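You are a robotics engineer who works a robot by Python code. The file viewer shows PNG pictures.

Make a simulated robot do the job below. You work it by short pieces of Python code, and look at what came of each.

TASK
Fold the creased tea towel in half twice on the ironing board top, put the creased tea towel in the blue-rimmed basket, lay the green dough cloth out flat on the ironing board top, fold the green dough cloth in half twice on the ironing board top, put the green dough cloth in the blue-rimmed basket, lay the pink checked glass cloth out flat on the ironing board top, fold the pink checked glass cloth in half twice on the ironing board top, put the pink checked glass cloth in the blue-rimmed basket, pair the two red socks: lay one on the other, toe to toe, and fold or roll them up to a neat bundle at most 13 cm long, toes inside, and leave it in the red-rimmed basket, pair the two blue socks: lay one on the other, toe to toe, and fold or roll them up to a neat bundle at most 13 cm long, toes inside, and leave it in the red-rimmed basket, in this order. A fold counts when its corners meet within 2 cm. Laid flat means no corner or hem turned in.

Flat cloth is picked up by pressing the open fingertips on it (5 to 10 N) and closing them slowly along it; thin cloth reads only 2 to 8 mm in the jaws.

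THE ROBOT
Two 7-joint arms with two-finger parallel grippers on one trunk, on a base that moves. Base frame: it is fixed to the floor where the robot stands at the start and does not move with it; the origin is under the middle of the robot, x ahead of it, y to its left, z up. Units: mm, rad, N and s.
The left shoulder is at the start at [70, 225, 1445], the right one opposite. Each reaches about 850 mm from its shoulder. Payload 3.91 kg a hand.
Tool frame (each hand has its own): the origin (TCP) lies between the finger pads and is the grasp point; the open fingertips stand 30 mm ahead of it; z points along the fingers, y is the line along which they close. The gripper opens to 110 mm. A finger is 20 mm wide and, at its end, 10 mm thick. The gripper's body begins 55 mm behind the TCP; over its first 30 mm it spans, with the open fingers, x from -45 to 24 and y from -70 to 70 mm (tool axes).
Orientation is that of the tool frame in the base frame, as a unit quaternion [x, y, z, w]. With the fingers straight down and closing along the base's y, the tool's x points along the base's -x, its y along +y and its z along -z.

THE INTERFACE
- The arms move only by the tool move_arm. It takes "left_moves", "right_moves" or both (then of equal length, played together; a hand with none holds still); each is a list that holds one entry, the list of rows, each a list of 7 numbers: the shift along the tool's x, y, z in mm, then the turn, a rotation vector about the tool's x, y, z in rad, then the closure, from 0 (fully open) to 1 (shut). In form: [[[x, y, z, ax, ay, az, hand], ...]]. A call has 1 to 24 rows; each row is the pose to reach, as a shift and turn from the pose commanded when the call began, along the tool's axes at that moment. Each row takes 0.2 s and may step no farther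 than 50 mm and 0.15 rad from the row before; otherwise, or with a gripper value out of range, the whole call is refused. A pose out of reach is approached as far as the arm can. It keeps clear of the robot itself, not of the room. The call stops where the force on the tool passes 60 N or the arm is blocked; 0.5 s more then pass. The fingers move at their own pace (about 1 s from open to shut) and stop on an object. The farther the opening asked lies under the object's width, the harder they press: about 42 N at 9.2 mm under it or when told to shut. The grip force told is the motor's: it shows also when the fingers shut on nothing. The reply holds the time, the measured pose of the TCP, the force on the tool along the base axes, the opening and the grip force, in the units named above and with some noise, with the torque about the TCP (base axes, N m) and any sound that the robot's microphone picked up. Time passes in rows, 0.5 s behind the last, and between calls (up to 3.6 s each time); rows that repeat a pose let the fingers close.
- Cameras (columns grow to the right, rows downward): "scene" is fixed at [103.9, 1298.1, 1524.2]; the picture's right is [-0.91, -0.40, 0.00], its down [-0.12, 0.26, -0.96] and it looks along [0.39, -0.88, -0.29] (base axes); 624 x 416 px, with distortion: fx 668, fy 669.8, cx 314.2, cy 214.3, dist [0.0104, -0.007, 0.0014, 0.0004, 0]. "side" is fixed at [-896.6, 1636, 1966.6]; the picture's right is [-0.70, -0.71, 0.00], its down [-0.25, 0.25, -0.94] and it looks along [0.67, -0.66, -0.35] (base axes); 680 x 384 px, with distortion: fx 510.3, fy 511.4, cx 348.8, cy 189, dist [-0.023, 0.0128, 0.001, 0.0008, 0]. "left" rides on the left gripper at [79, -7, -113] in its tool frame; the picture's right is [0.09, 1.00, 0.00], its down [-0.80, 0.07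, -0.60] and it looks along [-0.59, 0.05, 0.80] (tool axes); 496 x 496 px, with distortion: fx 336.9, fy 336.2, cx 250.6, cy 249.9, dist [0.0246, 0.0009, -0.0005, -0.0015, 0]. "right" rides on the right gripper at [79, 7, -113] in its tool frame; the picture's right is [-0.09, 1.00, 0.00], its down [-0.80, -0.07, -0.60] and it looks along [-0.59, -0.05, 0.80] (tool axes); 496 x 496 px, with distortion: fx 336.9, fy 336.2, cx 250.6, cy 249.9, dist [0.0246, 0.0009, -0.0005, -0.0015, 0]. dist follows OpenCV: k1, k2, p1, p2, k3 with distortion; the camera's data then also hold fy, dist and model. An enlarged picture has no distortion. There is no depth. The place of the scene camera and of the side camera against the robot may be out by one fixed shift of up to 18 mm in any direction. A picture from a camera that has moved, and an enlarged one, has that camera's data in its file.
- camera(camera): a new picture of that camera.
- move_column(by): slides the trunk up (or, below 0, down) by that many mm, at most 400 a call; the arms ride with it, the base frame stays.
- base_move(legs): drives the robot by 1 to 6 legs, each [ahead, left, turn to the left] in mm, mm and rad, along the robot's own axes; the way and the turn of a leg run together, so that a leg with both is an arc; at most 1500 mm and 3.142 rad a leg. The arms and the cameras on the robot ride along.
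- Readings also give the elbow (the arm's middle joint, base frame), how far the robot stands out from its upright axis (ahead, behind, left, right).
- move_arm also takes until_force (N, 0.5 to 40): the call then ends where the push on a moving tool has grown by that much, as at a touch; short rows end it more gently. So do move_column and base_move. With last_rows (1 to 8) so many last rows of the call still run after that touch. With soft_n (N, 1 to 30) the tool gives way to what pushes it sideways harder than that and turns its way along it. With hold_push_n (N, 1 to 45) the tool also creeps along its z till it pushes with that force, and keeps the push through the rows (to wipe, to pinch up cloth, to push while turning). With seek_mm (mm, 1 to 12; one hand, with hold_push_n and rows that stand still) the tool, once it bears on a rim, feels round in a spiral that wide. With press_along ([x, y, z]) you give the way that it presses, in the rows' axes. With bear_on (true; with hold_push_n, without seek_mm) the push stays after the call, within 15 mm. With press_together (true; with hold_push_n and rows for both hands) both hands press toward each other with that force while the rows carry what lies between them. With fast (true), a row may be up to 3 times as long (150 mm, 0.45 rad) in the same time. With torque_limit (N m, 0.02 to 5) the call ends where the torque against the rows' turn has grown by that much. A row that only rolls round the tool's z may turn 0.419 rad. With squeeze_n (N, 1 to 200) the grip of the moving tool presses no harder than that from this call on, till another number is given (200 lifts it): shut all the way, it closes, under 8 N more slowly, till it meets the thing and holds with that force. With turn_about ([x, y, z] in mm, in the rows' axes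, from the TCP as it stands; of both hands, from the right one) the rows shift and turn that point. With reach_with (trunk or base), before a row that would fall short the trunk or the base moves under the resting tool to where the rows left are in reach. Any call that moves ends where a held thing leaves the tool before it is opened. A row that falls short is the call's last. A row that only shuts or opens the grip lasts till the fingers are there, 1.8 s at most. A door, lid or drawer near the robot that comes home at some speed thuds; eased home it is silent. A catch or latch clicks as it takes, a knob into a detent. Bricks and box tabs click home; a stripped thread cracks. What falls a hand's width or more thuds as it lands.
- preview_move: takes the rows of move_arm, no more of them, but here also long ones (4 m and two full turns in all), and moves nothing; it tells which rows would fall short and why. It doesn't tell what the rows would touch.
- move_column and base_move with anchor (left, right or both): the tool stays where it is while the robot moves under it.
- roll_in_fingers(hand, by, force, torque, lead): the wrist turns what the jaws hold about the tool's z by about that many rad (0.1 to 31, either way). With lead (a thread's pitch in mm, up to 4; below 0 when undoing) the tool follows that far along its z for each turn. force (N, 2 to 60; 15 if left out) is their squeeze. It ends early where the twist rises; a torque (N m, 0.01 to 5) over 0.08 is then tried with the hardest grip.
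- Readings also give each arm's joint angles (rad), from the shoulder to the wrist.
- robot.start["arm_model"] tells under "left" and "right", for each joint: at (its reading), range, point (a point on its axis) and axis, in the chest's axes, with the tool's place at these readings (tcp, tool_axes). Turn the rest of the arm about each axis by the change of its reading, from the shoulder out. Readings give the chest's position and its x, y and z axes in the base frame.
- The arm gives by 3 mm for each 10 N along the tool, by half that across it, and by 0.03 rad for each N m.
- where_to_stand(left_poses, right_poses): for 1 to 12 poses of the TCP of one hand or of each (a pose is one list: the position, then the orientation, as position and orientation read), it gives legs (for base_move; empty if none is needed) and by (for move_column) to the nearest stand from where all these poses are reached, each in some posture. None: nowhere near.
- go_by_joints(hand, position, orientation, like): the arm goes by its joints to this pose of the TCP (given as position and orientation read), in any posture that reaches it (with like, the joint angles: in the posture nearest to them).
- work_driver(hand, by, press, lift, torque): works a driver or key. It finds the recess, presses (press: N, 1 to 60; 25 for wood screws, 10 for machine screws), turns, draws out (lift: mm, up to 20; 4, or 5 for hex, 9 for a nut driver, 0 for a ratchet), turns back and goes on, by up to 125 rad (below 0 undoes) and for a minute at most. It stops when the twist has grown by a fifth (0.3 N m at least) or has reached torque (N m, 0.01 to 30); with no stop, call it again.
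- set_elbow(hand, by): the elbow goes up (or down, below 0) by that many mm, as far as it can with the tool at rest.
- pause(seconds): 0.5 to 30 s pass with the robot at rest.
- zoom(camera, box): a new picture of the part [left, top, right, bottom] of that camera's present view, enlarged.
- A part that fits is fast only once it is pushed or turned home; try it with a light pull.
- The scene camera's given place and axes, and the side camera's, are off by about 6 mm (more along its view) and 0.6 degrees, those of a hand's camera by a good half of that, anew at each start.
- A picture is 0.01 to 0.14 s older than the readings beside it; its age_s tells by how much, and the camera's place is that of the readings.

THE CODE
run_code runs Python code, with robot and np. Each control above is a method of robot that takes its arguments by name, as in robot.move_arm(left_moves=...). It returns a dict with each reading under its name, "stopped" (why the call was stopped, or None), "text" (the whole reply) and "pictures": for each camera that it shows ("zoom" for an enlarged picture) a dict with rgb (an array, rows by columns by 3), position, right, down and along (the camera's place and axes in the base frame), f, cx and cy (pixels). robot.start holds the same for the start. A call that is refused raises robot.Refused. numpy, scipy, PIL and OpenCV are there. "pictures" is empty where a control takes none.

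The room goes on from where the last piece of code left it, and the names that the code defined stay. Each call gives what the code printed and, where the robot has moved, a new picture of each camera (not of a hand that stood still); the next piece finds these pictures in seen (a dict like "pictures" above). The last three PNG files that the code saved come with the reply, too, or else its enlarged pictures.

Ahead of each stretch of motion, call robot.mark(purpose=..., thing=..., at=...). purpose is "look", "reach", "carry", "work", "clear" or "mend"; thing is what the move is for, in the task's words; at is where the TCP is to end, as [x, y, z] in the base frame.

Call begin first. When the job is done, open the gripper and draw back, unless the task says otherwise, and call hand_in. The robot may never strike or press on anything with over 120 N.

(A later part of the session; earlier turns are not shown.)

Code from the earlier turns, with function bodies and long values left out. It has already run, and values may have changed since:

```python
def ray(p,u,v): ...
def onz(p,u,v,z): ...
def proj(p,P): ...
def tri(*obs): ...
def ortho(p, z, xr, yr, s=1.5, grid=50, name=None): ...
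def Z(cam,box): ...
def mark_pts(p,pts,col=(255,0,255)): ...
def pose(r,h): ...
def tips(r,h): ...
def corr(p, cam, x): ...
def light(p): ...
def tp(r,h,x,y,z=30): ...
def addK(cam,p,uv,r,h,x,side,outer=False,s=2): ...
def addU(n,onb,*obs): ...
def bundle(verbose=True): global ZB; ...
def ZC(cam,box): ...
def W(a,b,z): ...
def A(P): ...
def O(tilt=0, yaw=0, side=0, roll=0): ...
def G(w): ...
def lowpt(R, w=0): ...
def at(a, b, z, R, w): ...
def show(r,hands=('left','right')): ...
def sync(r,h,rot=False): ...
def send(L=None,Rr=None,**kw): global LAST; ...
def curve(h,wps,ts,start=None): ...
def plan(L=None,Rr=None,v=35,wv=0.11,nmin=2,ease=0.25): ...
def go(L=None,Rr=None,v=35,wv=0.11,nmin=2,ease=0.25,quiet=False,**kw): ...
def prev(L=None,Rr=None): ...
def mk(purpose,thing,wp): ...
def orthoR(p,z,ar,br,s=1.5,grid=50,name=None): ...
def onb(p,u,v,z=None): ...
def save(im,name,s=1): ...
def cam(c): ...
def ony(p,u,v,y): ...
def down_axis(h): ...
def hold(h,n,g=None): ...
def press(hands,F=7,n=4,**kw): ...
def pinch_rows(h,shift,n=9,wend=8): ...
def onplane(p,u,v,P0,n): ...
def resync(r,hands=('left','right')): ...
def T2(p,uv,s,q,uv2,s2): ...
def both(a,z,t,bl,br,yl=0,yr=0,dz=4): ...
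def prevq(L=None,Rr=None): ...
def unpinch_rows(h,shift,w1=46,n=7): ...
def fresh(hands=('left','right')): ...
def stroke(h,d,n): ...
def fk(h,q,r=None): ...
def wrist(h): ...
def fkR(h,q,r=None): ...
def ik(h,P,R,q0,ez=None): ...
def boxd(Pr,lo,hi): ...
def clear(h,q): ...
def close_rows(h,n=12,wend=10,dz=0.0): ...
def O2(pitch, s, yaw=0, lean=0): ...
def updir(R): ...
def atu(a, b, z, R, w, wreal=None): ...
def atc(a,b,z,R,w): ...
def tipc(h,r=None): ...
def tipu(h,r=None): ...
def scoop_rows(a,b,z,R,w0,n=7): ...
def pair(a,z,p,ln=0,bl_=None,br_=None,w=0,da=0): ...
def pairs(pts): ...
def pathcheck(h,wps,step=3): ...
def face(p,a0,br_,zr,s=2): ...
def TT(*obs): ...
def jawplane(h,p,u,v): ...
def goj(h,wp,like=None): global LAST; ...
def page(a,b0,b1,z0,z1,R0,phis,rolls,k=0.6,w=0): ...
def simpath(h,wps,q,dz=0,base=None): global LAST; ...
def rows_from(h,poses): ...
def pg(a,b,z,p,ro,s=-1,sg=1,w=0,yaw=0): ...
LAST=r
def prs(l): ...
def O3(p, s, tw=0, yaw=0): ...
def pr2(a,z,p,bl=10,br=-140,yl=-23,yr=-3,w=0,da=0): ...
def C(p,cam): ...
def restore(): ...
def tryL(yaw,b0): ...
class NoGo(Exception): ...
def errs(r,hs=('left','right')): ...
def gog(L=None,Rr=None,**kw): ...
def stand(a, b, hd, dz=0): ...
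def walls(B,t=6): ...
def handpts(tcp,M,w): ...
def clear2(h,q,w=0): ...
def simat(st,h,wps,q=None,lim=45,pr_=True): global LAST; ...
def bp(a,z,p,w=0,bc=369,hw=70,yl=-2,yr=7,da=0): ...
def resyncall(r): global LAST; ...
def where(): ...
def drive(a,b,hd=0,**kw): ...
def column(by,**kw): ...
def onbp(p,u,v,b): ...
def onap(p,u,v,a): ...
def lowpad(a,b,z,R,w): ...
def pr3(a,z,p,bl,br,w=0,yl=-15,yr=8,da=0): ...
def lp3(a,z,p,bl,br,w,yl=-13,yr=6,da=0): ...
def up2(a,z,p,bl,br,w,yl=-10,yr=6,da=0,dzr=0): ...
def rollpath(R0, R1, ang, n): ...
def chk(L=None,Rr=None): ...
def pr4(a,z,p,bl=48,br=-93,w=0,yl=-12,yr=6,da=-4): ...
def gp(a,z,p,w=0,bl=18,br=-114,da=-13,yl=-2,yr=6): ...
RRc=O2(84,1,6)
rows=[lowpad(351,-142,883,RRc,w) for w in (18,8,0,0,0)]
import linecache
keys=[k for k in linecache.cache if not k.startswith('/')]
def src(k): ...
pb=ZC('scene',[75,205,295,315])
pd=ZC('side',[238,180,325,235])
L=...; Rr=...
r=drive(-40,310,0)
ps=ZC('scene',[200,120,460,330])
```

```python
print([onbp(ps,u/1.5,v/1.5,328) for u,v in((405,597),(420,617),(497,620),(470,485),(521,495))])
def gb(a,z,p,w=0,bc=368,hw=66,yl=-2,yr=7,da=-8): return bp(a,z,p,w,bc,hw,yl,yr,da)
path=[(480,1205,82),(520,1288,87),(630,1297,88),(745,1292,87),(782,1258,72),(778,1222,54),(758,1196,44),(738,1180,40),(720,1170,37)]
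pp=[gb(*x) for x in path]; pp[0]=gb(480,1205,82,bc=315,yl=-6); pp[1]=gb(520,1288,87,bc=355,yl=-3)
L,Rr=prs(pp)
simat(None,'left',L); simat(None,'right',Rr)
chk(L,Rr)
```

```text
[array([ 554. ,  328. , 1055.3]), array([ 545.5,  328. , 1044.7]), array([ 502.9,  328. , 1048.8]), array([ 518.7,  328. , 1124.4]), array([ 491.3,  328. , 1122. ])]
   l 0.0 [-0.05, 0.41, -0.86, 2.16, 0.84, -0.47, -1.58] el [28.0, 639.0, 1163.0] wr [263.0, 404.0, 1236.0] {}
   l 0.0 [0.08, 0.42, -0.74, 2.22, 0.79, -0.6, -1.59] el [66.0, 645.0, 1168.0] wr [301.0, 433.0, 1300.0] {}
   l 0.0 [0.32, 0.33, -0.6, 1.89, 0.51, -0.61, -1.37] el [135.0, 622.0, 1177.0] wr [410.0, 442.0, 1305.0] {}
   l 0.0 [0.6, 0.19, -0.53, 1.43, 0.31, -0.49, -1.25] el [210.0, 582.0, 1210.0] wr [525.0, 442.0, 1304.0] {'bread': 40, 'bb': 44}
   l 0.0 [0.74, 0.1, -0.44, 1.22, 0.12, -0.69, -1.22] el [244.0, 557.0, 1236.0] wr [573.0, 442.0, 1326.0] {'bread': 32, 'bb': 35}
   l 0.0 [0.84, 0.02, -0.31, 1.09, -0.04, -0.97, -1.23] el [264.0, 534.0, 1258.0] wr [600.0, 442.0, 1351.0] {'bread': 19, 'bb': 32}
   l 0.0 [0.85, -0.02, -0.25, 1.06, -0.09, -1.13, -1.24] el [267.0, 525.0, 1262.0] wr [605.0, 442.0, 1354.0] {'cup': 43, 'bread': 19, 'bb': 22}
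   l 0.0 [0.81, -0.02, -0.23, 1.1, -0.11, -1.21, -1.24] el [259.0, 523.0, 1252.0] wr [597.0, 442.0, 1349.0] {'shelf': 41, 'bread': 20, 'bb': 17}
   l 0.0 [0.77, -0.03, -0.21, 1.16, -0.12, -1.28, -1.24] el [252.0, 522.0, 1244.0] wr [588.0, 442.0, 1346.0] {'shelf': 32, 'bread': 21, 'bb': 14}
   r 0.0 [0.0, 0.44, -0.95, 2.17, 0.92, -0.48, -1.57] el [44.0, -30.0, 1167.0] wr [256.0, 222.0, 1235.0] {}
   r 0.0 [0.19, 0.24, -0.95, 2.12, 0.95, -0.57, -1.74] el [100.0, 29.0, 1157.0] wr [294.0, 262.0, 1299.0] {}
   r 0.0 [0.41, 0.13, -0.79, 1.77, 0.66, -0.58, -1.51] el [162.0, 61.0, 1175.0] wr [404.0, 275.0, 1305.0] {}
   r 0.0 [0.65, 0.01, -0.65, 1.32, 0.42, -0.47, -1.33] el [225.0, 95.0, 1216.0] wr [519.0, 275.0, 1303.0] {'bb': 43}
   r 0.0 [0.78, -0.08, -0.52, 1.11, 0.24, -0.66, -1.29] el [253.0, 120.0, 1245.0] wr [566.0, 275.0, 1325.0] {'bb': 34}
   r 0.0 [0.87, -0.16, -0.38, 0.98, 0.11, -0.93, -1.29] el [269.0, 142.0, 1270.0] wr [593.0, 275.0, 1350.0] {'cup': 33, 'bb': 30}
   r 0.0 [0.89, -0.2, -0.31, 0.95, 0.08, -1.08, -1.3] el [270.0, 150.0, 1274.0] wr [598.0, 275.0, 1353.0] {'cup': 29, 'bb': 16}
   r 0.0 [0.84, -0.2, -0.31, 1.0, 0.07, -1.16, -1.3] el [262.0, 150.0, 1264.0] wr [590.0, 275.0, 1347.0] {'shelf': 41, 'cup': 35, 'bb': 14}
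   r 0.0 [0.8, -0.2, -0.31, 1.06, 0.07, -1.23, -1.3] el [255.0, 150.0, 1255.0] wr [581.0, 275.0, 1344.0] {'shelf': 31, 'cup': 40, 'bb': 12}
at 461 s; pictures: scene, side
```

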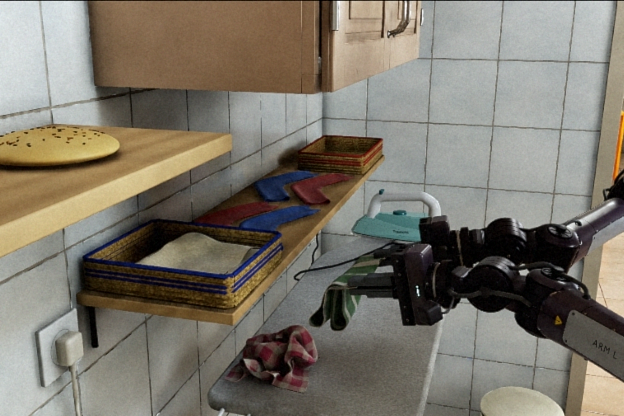

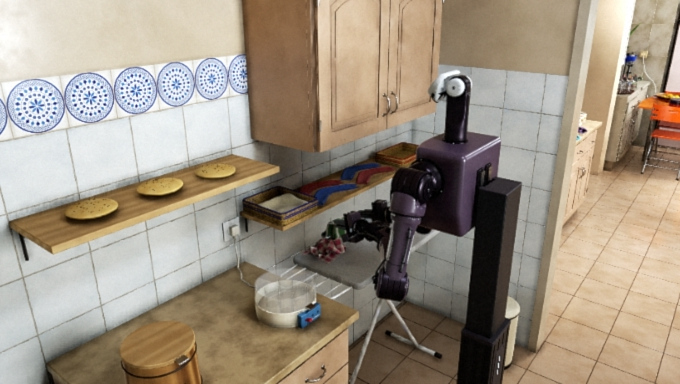

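```python
path=[(480,1205,82),(520,1288,87),(630,1297,88),(745,1290,85),(788,1260,70),(788,1236,59)]
pp=[gb(*x) for x in path]; pp[0]=gb(480,1205,82,bc=315,yl=-6); pp[1]=gb(520,1288,87,bc=355,yl=-3)
L,Rr=prs(pp)
simat(None,'left',L[3:]); simat(None,'right',Rr[3:])
r=gog(L,Rr,v=32)
ps=ZC('scene',[70,150,310,320]); save(ps,'a1.png',1.5)
pd=ZC('side',[235,165,330,235]); save(pd,'a2.png',1.4)
```

```text
l 0.0 [0.61, 0.2, -0.54, 1.43, 0.3, -0.54, -1.22] el [213.0, 586.0, 1213.0] wr [526.0, 442.0, 1309.0] {'bread': 37}
   l 0.0 [0.78, 0.1, -0.44, 1.18, 0.09, -0.72, -1.2] el [252.0, 556.0, 1244.0] wr [581.0, 442.0, 1335.0] {'bread': 25, 'bb': 40}
   l 0.0 [0.84, 0.05, -0.36, 1.09, -0.02, -0.88, -1.2] el [265.0, 542.0, 1259.0] wr [600.0, 442.0, 1349.0] {'bread': 19, 'bb': 37}
   r 0.0 [0.7, 0.07, -0.74, 1.32, 0.42, -0.55, -1.22] el [236.0, 77.0, 1225.0] wr [519.0, 275.0, 1309.0] {'bb': 44}
   r 0.0 [0.84, -0.05, -0.57, 1.08, 0.18, -0.71, -1.17] el [265.0, 110.0, 1258.0] wr [575.0, 275.0, 1335.0] {'bb': 39}
   r 0.0 [0.89, -0.1, -0.47, 0.98, 0.07, -0.86, -1.17] el [274.0, 125.0, 1273.0] wr [593.0, 275.0, 1348.0] {'cup': 34, 'bb': 35}
left tip [ 788.6  433.3 1236.1] err [ 0.6 -0.7  0.2] 0.003 w 3.7 gf 42.6 F [0.  0.2 1.1] elb [ 263.  549. 1255.] q [ 0.83  0.07 -0.38  1.14 -0.04 -0.91 -1.15]
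right tip [ 781.   291.3 1236.4] err [-0.  -0.8  1. ] 0.005 w 4.0 gf 41.2 F [-0.8 -0.1 -2.3] elb [ 267.  130. 1263.] q [ 0.85 -0.12 -0.44  1.05  0.13 -0.88 -1.25]
t 466.7 stopped None chest z 1444.5 []
at 467 s; pictures: scene, right, left, side, a1.png, a2.png
```

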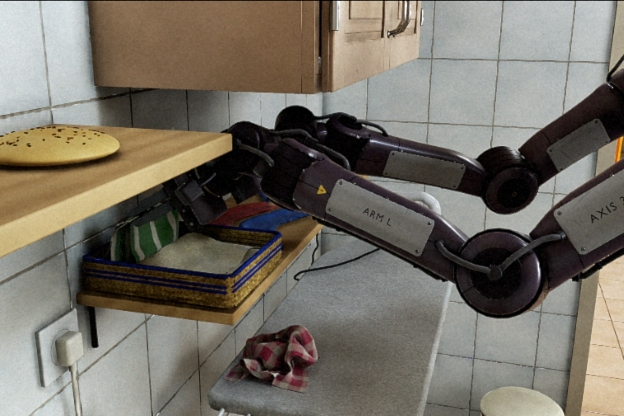

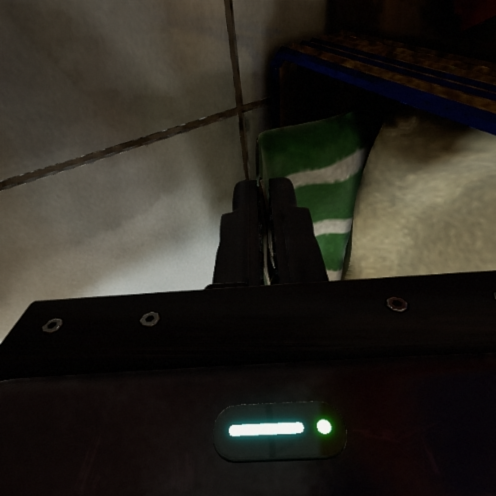

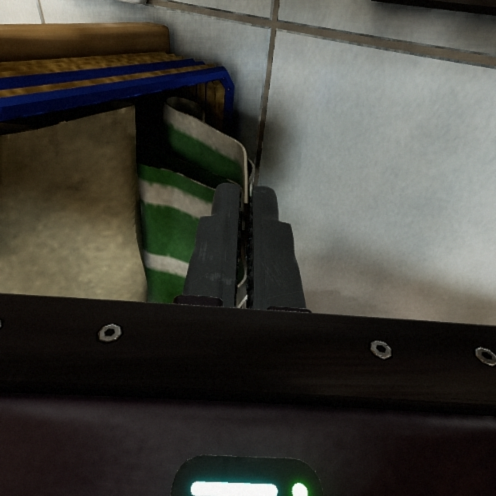

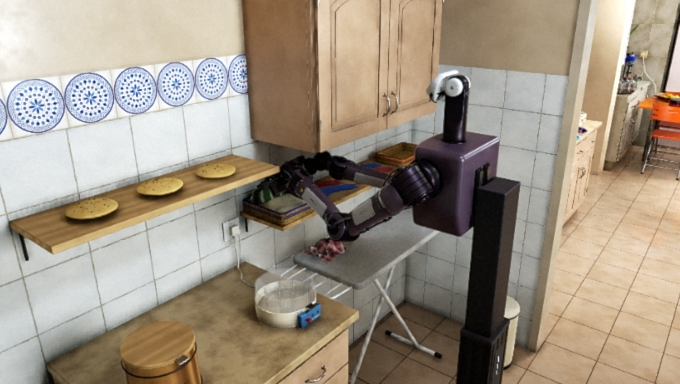

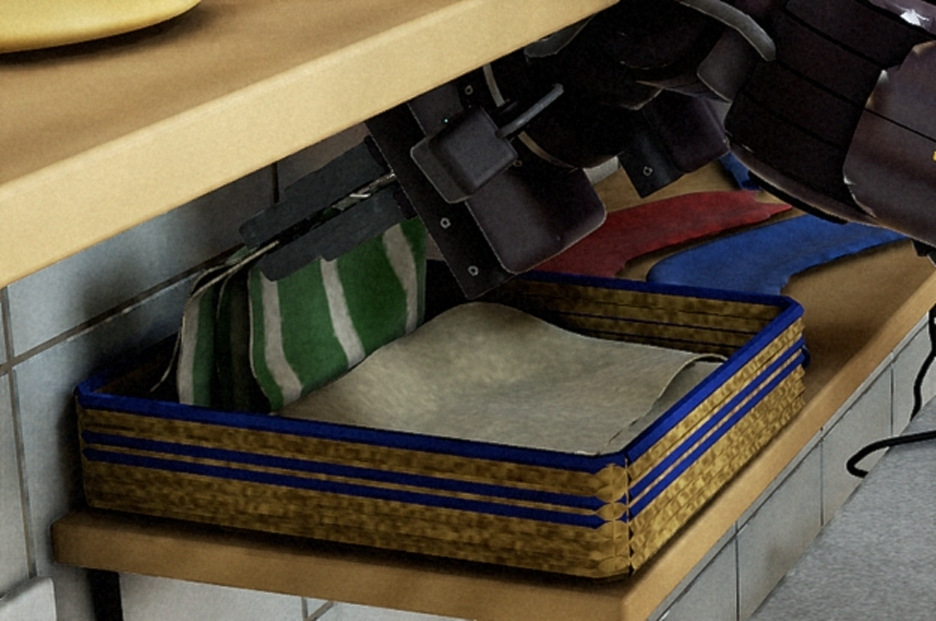

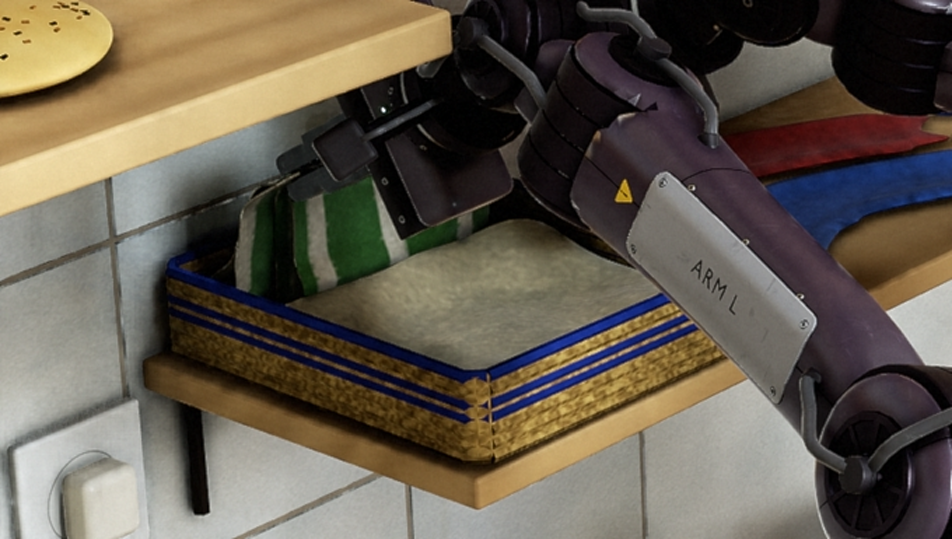

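```python
fresh()
L,Rr=prs([gb(*x) for x in [(777,1216,51),(756,1197,44),(733,1183,40),(712,1174,37)]])
simat(None,'left',L); simat(None,'right',Rr)
r=gog(L,Rr,v=18)
ps=ZC('scene',[70,170,310,330]); save(ps,'a1.png',1.5)
pd=ZC('side',[235,165,330,235]); save(pd,'a2.png',1.4)
```

```text
l 0.0 [0.86, 0.03, -0.32, 1.08, -0.11, -1.02, -1.16] el [272.0, 539.0, 1262.0] wr [606.0, 442.0, 1354.0] {'cup': 44, 'bread': 19, 'bb': 32}
   l 0.0 [0.84, 0.01, -0.27, 1.1, -0.16, -1.15, -1.16] el [269.0, 533.0, 1258.0] wr [603.0, 442.0, 1355.0] {'cup': 43, 'bread': 19, 'bb': 22}
   l 0.0 [0.79, 0.0, -0.24, 1.16, -0.18, -1.23, -1.16] el [260.0, 531.0, 1246.0] wr [592.0, 442.0, 1352.0] {'shelf': 44, 'bread': 20, 'bb': 19}
   l 0.0 [0.74, -0.01, -0.22, 1.23, -0.2, -1.31, -1.16] el [250.0, 529.0, 1236.0] wr [580.0, 442.0, 1350.0] {'shelf': 36, 'bread': 22, 'bb': 20}
   r 0.0 [0.89, -0.16, -0.38, 0.98, 0.07, -0.98, -1.25] el [275.0, 140.0, 1272.0] wr [599.0, 275.0, 1353.0] {'cup': 30, 'bb': 29}
   r 0.0 [0.87, -0.18, -0.34, 1.0, 0.05, -1.11, -1.26] el [271.0, 145.0, 1268.0] wr [596.0, 275.0, 1354.0] {'cup': 29, 'bb': 16}
   r 0.0 [0.82, -0.18, -0.33, 1.07, 0.04, -1.2, -1.26] el [262.0, 145.0, 1256.0] wr [585.0, 275.0, 1350.0] {'shelf': 44, 'cup': 35, 'bb': 15}
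   r 0.0 [0.77, -0.18, -0.33, 1.14, 0.04, -1.27, -1.26] el [253.0, 144.0, 1246.0] wr [573.0, 275.0, 1348.0] {'shelf': 35, 'cup': 37, 'bb': 12}
left tip [ 710.3  434.5 1174.8] err [-1.8  0.5  0.8] 0.003 w 3.7 gf 41.9 F [ 0.1 -0.9  2.2] elb [ 244.  531. 1234.] q [ 0.73  0.   -0.22  1.26 -0.23 -1.32 -1.12]
right tip [ 705.   292.  1173.2] err [ 0.2 -0.2  0.1] 0.004 w 4.0 gf 42.0 F [-1.  -1.7 -0.9] elb [ 248.  141. 1243.] q [ 0.76 -0.17 -0.34  1.17  0.02 -1.28 -1.23]
t 469.1 stopped None chest z 1444.5 []
at 469 s; pictures: scene, right, left, side, a1.png, a2.png
```

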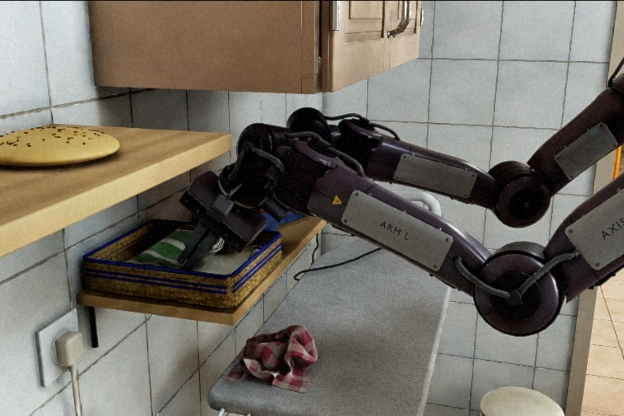

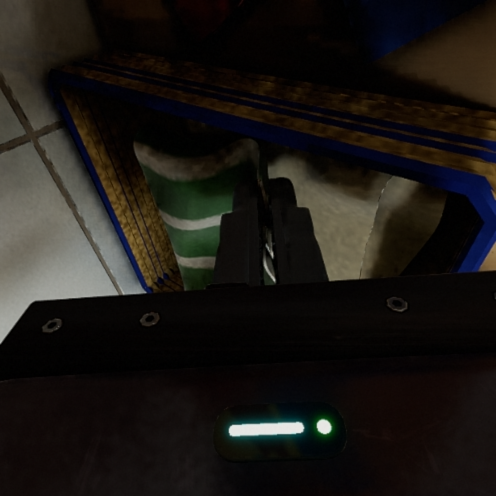

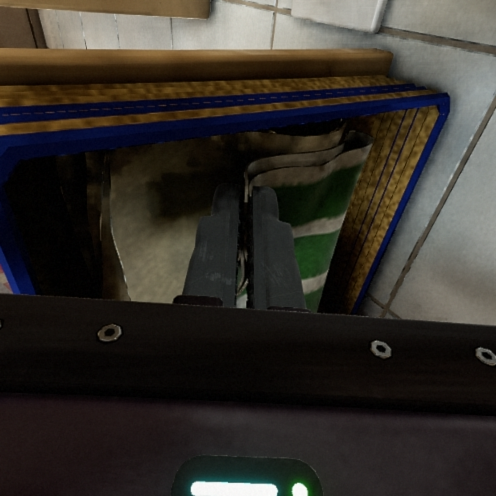

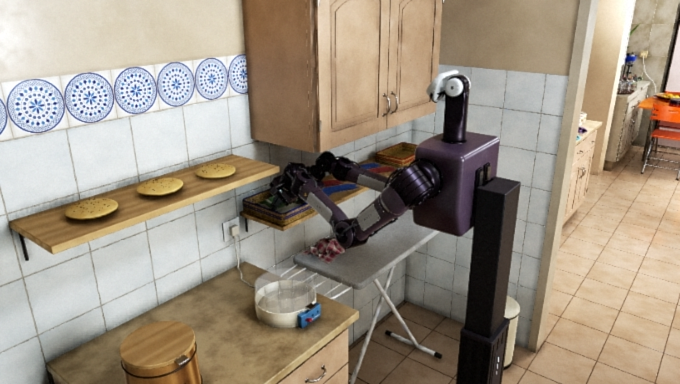

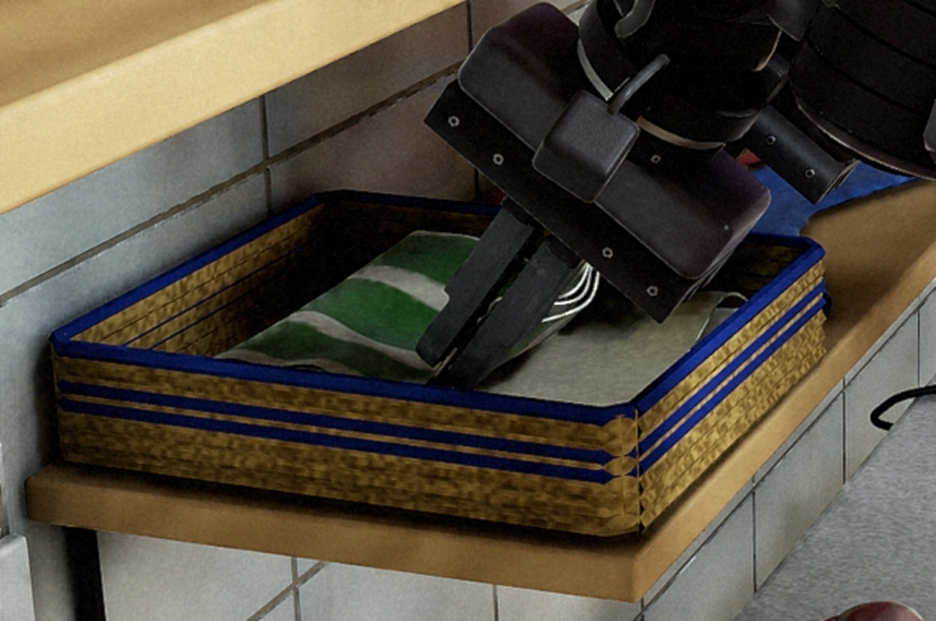

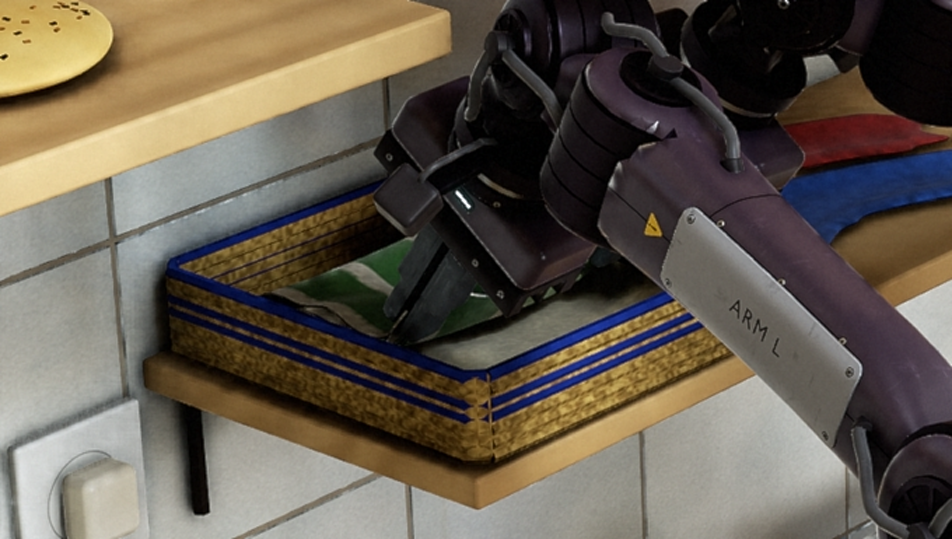

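```python
fresh()
out=[(700,1174,37,0),(697,1182,37,12),(696,1186,37,22),(681,1205,39,24),(665,1227,49,24),(630,1248,63,26),(545,1248,72,30)]
L,Rr=prs([gb(a,z,p,w) for a,z,p,w in out])
simat(None,'left',L); simat(None,'right',Rr)
chk(L,Rr)
mk('clear','green dough cloth',L[-1])
r=send([L[0],L[0],L[1],L[2],L[2]],[Rr[0],Rr[0],Rr[1],Rr[2],Rr[2]])
r=gog(L[3:],Rr[3:],v=22)
ps=ZC('scene',[70,190,310,330]); save(ps,'a1.png',1.5)
pd=ZC('side',[235,175,330,235]); save(pd,'a2.png',1.4)
```

```text
l 0.0 [0.71, 0.01, -0.23, 1.29, -0.23, -1.33, -1.12] el [242.0, 532.0, 1229.0] wr [568.0, 442.0, 1350.0] {'shelf': 36, 'bread': 27, 'bb': 20}
   l 0.0 [0.71, 0.0, -0.22, 1.31, -0.24, -1.36, -1.12] el [242.0, 531.0, 1229.0] wr [565.0, 442.0, 1358.0] {'shelf': 40, 'cup': 40, 'bread': 28, 'bb': 21}
   l 0.0 [0.71, -0.0, -0.21, 1.32, -0.24, -1.37, -1.12] el [242.0, 531.0, 1229.0] wr [564.0, 442.0, 1362.0] {'shelf': 41, 'cup': 37, 'bread': 28, 'bb': 21}
   l 0.0 [0.66, 0.01, -0.22, 1.44, -0.25, -1.41, -1.11] el [233.0, 533.0, 1220.0] wr [543.0, 442.0, 1376.0] {'cup': 25, 'bread': 21, 'bb': 22}
   l 0.0 [0.56, 0.11, -0.31, 1.64, -0.18, -1.3, -1.07] el [206.0, 563.0, 1201.0] wr [499.0, 442.0, 1371.0] {'cup': 30, 'bread': 39, 'bb': 34}
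   l 0.0 [0.44, 0.35, -0.52, 1.88, 0.09, -1.12, -1.04] el [168.0, 629.0, 1193.0] wr [434.0, 442.0, 1348.0] {'bb': 44}
   l 0.0 [0.28, 0.57, -0.79, 2.17, 0.7, -0.98, -1.32] el [118.0, 684.0, 1198.0] wr [336.0, 442.0, 1316.0] {}
   r 0.0 [0.73, -0.16, -0.35, 1.21, 0.03, -1.3, -1.22] el [246.0, 139.0, 1237.0] wr [561.0, 275.0, 1348.0] {'shelf': 35, 'cup': 37, 'bb': 12}
   r 0.0 [0.73, -0.16, -0.36, 1.23, 0.03, -1.32, -1.22] el [246.0, 139.0, 1237.0] wr [558.0, 275.0, 1356.0] {'shelf': 39, 'cup': 29, 'bb': 14}
   r 0.0 [0.73, -0.16, -0.36, 1.24, 0.03, -1.33, -1.22] el [246.0, 139.0, 1238.0] wr [557.0, 275.0, 1360.0] {'shelf': 40, 'cup': 25, 'bb': 14}
   r 0.0 [0.7, -0.13, -0.39, 1.36, 0.04, -1.37, -1.21] el [238.0, 133.0, 1229.0] wr [536.0, 275.0, 1375.0] {'cup': 10, 'bb': 17}
   r 0.0 [0.61, -0.02, -0.53, 1.55, 0.12, -1.29, -1.18] el [221.0, 101.0, 1209.0] wr [492.0, 275.0, 1370.0] {'cup': 15, 'bb': 31}
   r 0.0 [0.57, 0.21, -0.8, 1.77, 0.39, -1.14, -1.15] el [206.0, 37.0, 1202.0] wr [427.0, 275.0, 1347.0] {}
   r 0.0 [0.5, 0.32, -1.12, 2.01, 1.04, -1.0, -1.53] el [181.0, 7.0, 1194.0] wr [329.0, 275.0, 1315.0] {}
left tip [ 545.2  434.3 1248.2] err [0.2 0.4 0.1] 0.005 w 29.7 gf 0.0 F [-0.4  0.5  0.7] elb [ 139.  716. 1232.] q [ 0.43  0.71 -0.96  2.17  0.7  -1.03 -1.14]
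right tip [ 537.   301.6 1247.5] err [ 0.1 -0.4 -0.4] 0.005 w 29.9 gf 0.2 F [-0.7 -1.4 -1.4] elb [ 223.  -29. 1242.] q [ 0.74  0.46 -1.36  2.02  1.06 -1.13 -1.27]
t 473.9 stopped None chest z 1444.2 []
at 474 s; pictures: scene, right, left, side, a1.png, a2.png
```

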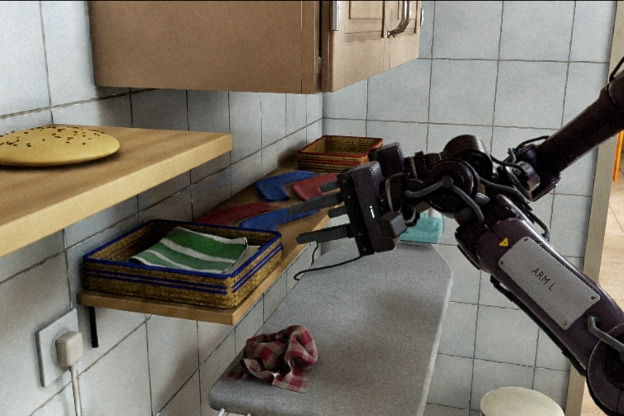

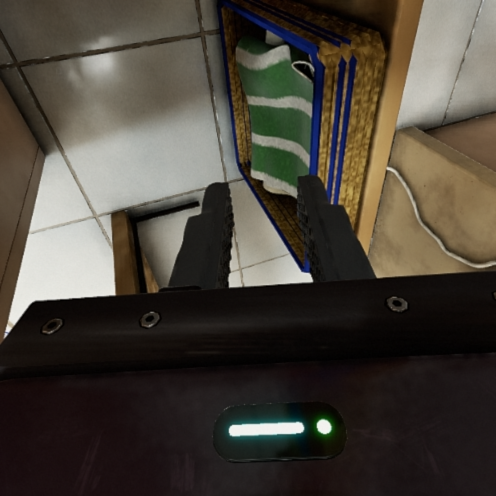

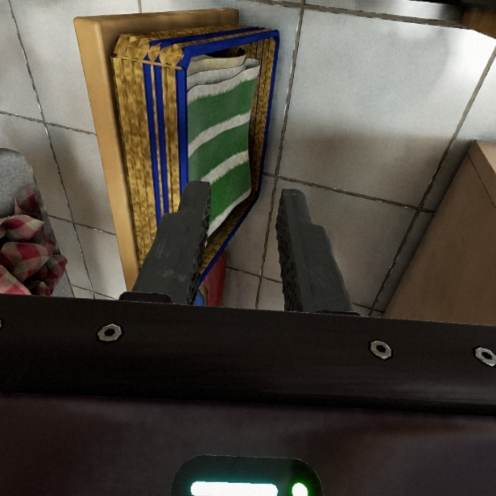

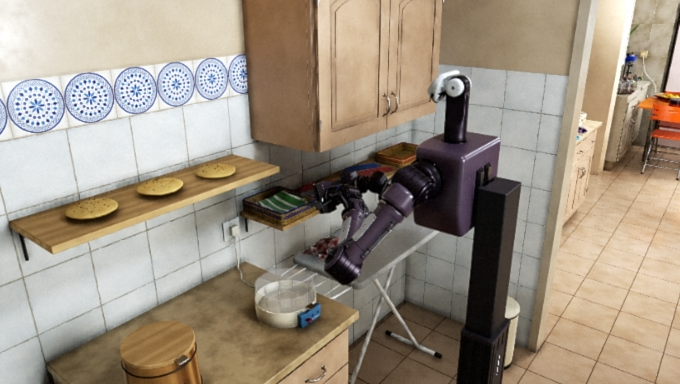

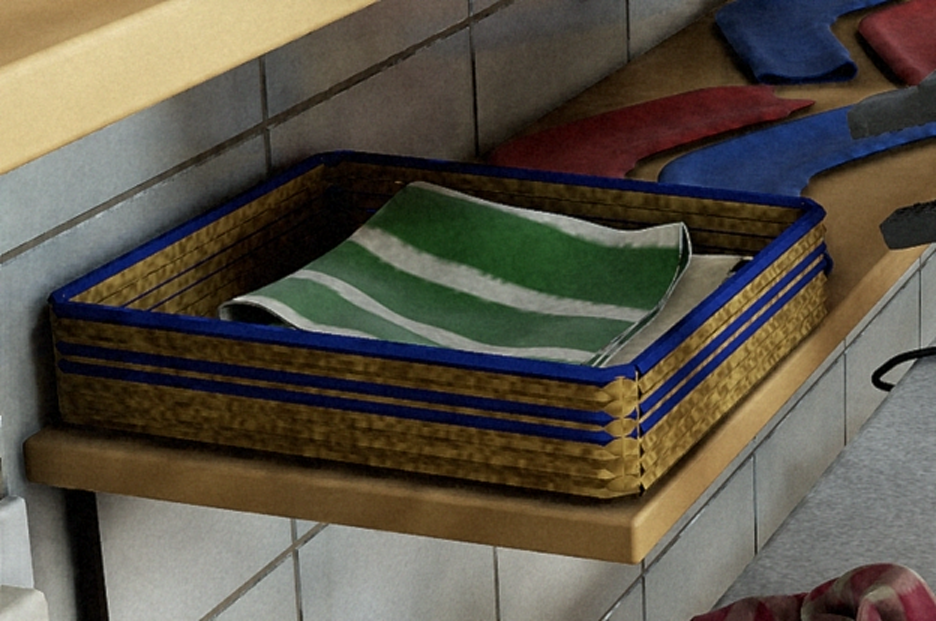

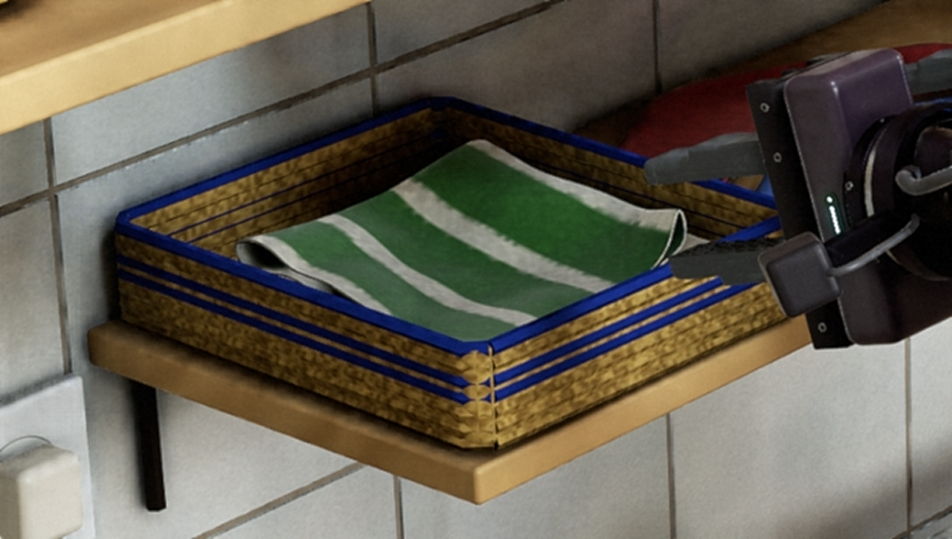

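```python
PS=ZC('scene',[218,318,326,398]); save(PS,'a1.png',1.7)
PD=ZC('side',[300,230,355,268]); save(PD,'a2.png',1.4)
PL=ZC('left',[0,150,130,310]); save(PL,'a3.png',1.5)
```

```text
at 474 s; pictures: a1.png, a2.png, a3.png
```

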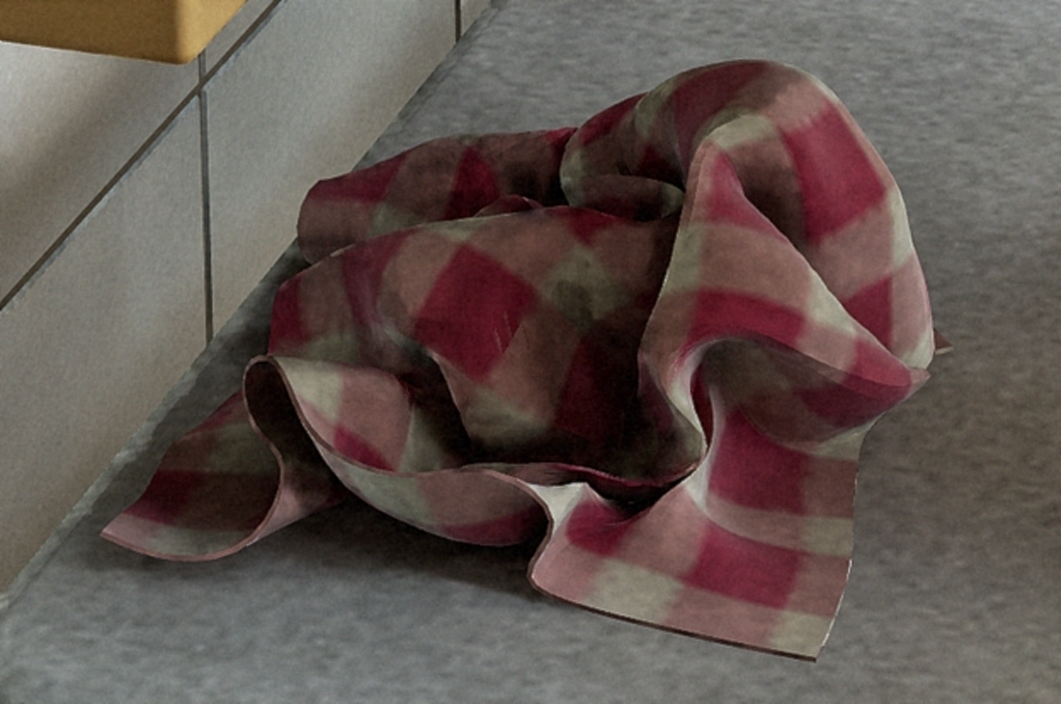

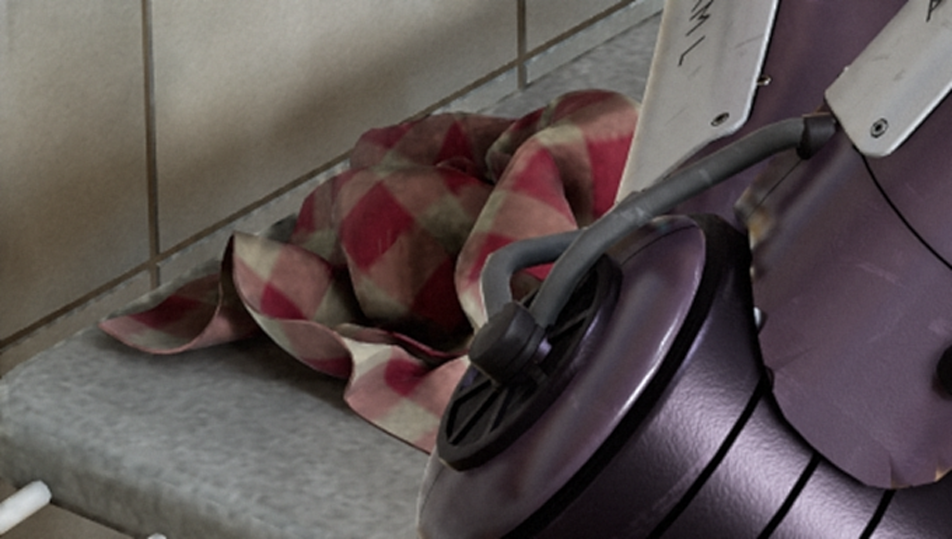

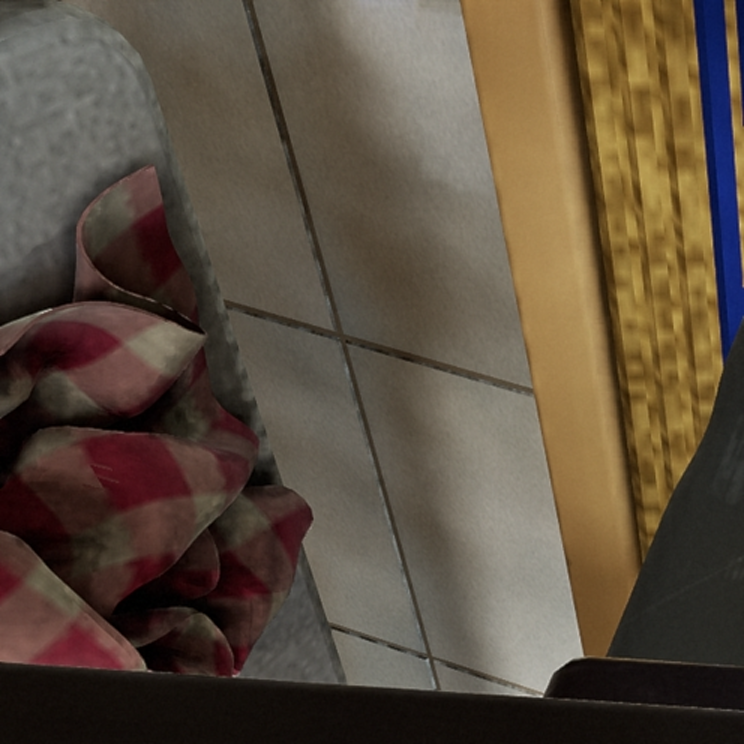

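```python
print('corner NL',onb(PS,816/1.7,659/1.7,881),'hem',onb(PS,852/1.7,560/1.7,881),onb(PS,535/1.7,588/1.7,882),'NR tip',onb(PS,952/1.7,348/1.7,881), 'FL',onb(PS,102/1.7,535/1.7,888))
mk('reach','pink checked glass cloth',W(612,248,900))
r=drive(-30,212,0); show(r)
PD=ZC('side',[300,230,355,268]); save(PD,'a2.png',1.4)
pl=cam('left'); pr=cam('right')
```

```text
corner NL [582.4 256.1 881. ] hem [586.2 217.3 881. ] [645.1 247.8 882. ] NR tip [590.1 124.2 881. ] FL [734.4 262.7 888. ]
base (array([-22. , 211.7]), 0.21) None
left tip [ 560.2  331.2 1248.5] err [0. 0. 0.] 0.0 w 29.7 gf 0.1 F [ 0.5 -0.3  1.5] elb [ 155.  617. 1232.] q [ 0.43  0.7  -0.96  2.17  0.71 -1.03 -1.14]
right tip [ 550.3  199.1 1246.3] err [0. 0. 0.] 0.0 w 29.9 gf 0.2 F [-0.7 -1.  -1.3] elb [ 236. -128. 1242.] q [ 0.74  0.45 -1.37  2.01  1.08 -1.12 -1.28]
t 475.7 stopped None chest z 1444.2 []
at 476 s; pictures: scene, right, left, side, a2.png
```

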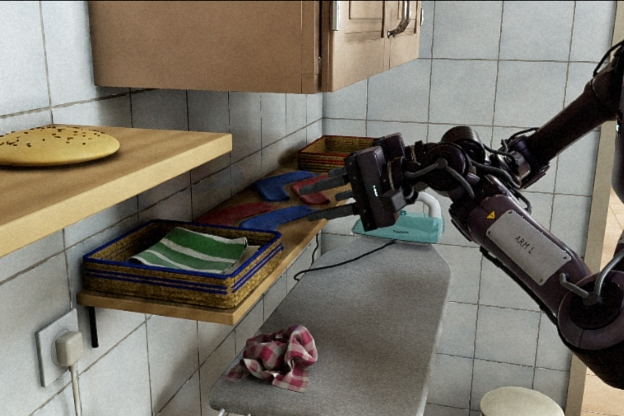

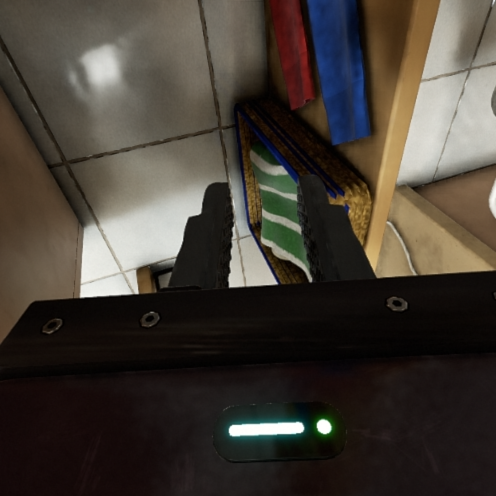

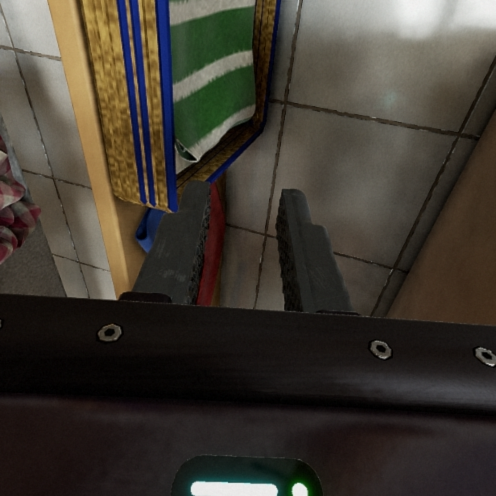

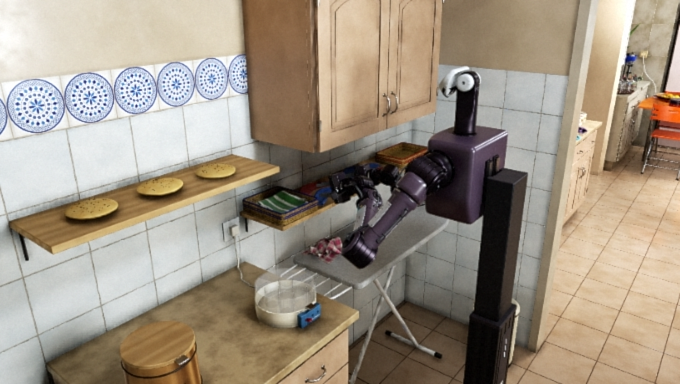

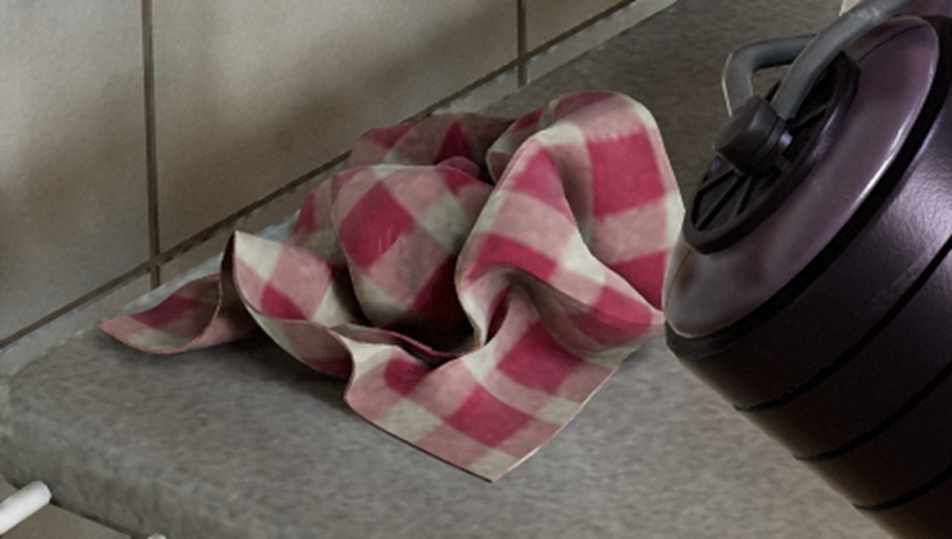

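```python
RL=O2(45,-1,-10); RR=O2(45,1,8)
L=[atc(520,305,1130,O2(64,-1,-6),20),atc(505,275,1010,O2(52,-1,-9),10),atc(540,255,935,RL,0)]
Rr=[atc(510,165,1130,O2(64,1,8),20),atc(495,125,1010,O2(52,1,8),10),atc(525,100,940,RR,0)]
simat(None,'left',L); simat(None,'right',Rr)
r=gog(L,Rr,v=38)
pl=ZC('left',[150,20,430,300]); save(pl,'a1.png',2)
pr=ZC('right',[60,20,340,300]); save(pr,'a2.png',2)
```

```text
l 0.0 [0.3, 0.69, -1.07, 2.06, 0.69, -0.9, -1.08] el [126.0, 611.0, 1216.0] wr [323.0, 326.0, 1227.0] {}
   l 0.0 [0.23, 0.56, -1.04, 1.82, 0.43, -0.86, -0.94] el [116.0, 579.0, 1191.0] wr [334.0, 302.0, 1146.0] {}
   l 0.0 [0.29, 0.37, -0.96, 1.48, 0.19, -0.79, -0.86] el [137.0, 527.0, 1174.0] wr [387.0, 282.0, 1091.0] {}
   r 0.0 [0.55, 0.62, -1.39, 2.01, 0.88, -1.0, -1.07] el [182.0, -174.0, 1227.0] wr [314.0, 137.0, 1226.0] {}
   r 0.0 [0.36, 0.69, -1.22, 1.87, 0.45, -0.9, -0.76] el [138.0, -193.0, 1219.0] wr [323.0, 101.0, 1145.0] {}
   r 0.0 [0.34, 0.62, -1.08, 1.62, 0.12, -0.8, -0.6] el [141.0, -175.0, 1207.0] wr [371.0, 78.0, 1096.0] {}
left tip [541.2 256.3 933.8] err [ 1.2  1.3 -1.2] 0.001 w 0.0 gf 32.0 F [-0.6  0.6  1.4] elb [ 139.  533. 1176.] q [ 0.3   0.38 -0.99  1.49  0.2  -0.79 -0.84]
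right tip [526.1 101.2 939.9] err [ 1.2  1.1 -0.1] 0.005 w 0.0 gf 32.6 F [-1.2 -1.1 -2.7] elb [ 141. -176. 1211.] q [ 0.35  0.63 -1.09  1.63  0.12 -0.8  -0.58]
t 478.7 stopped None chest z 1444.5 []
at 479 s; pictures: scene, right, left, side, a1.png, a2.png
```

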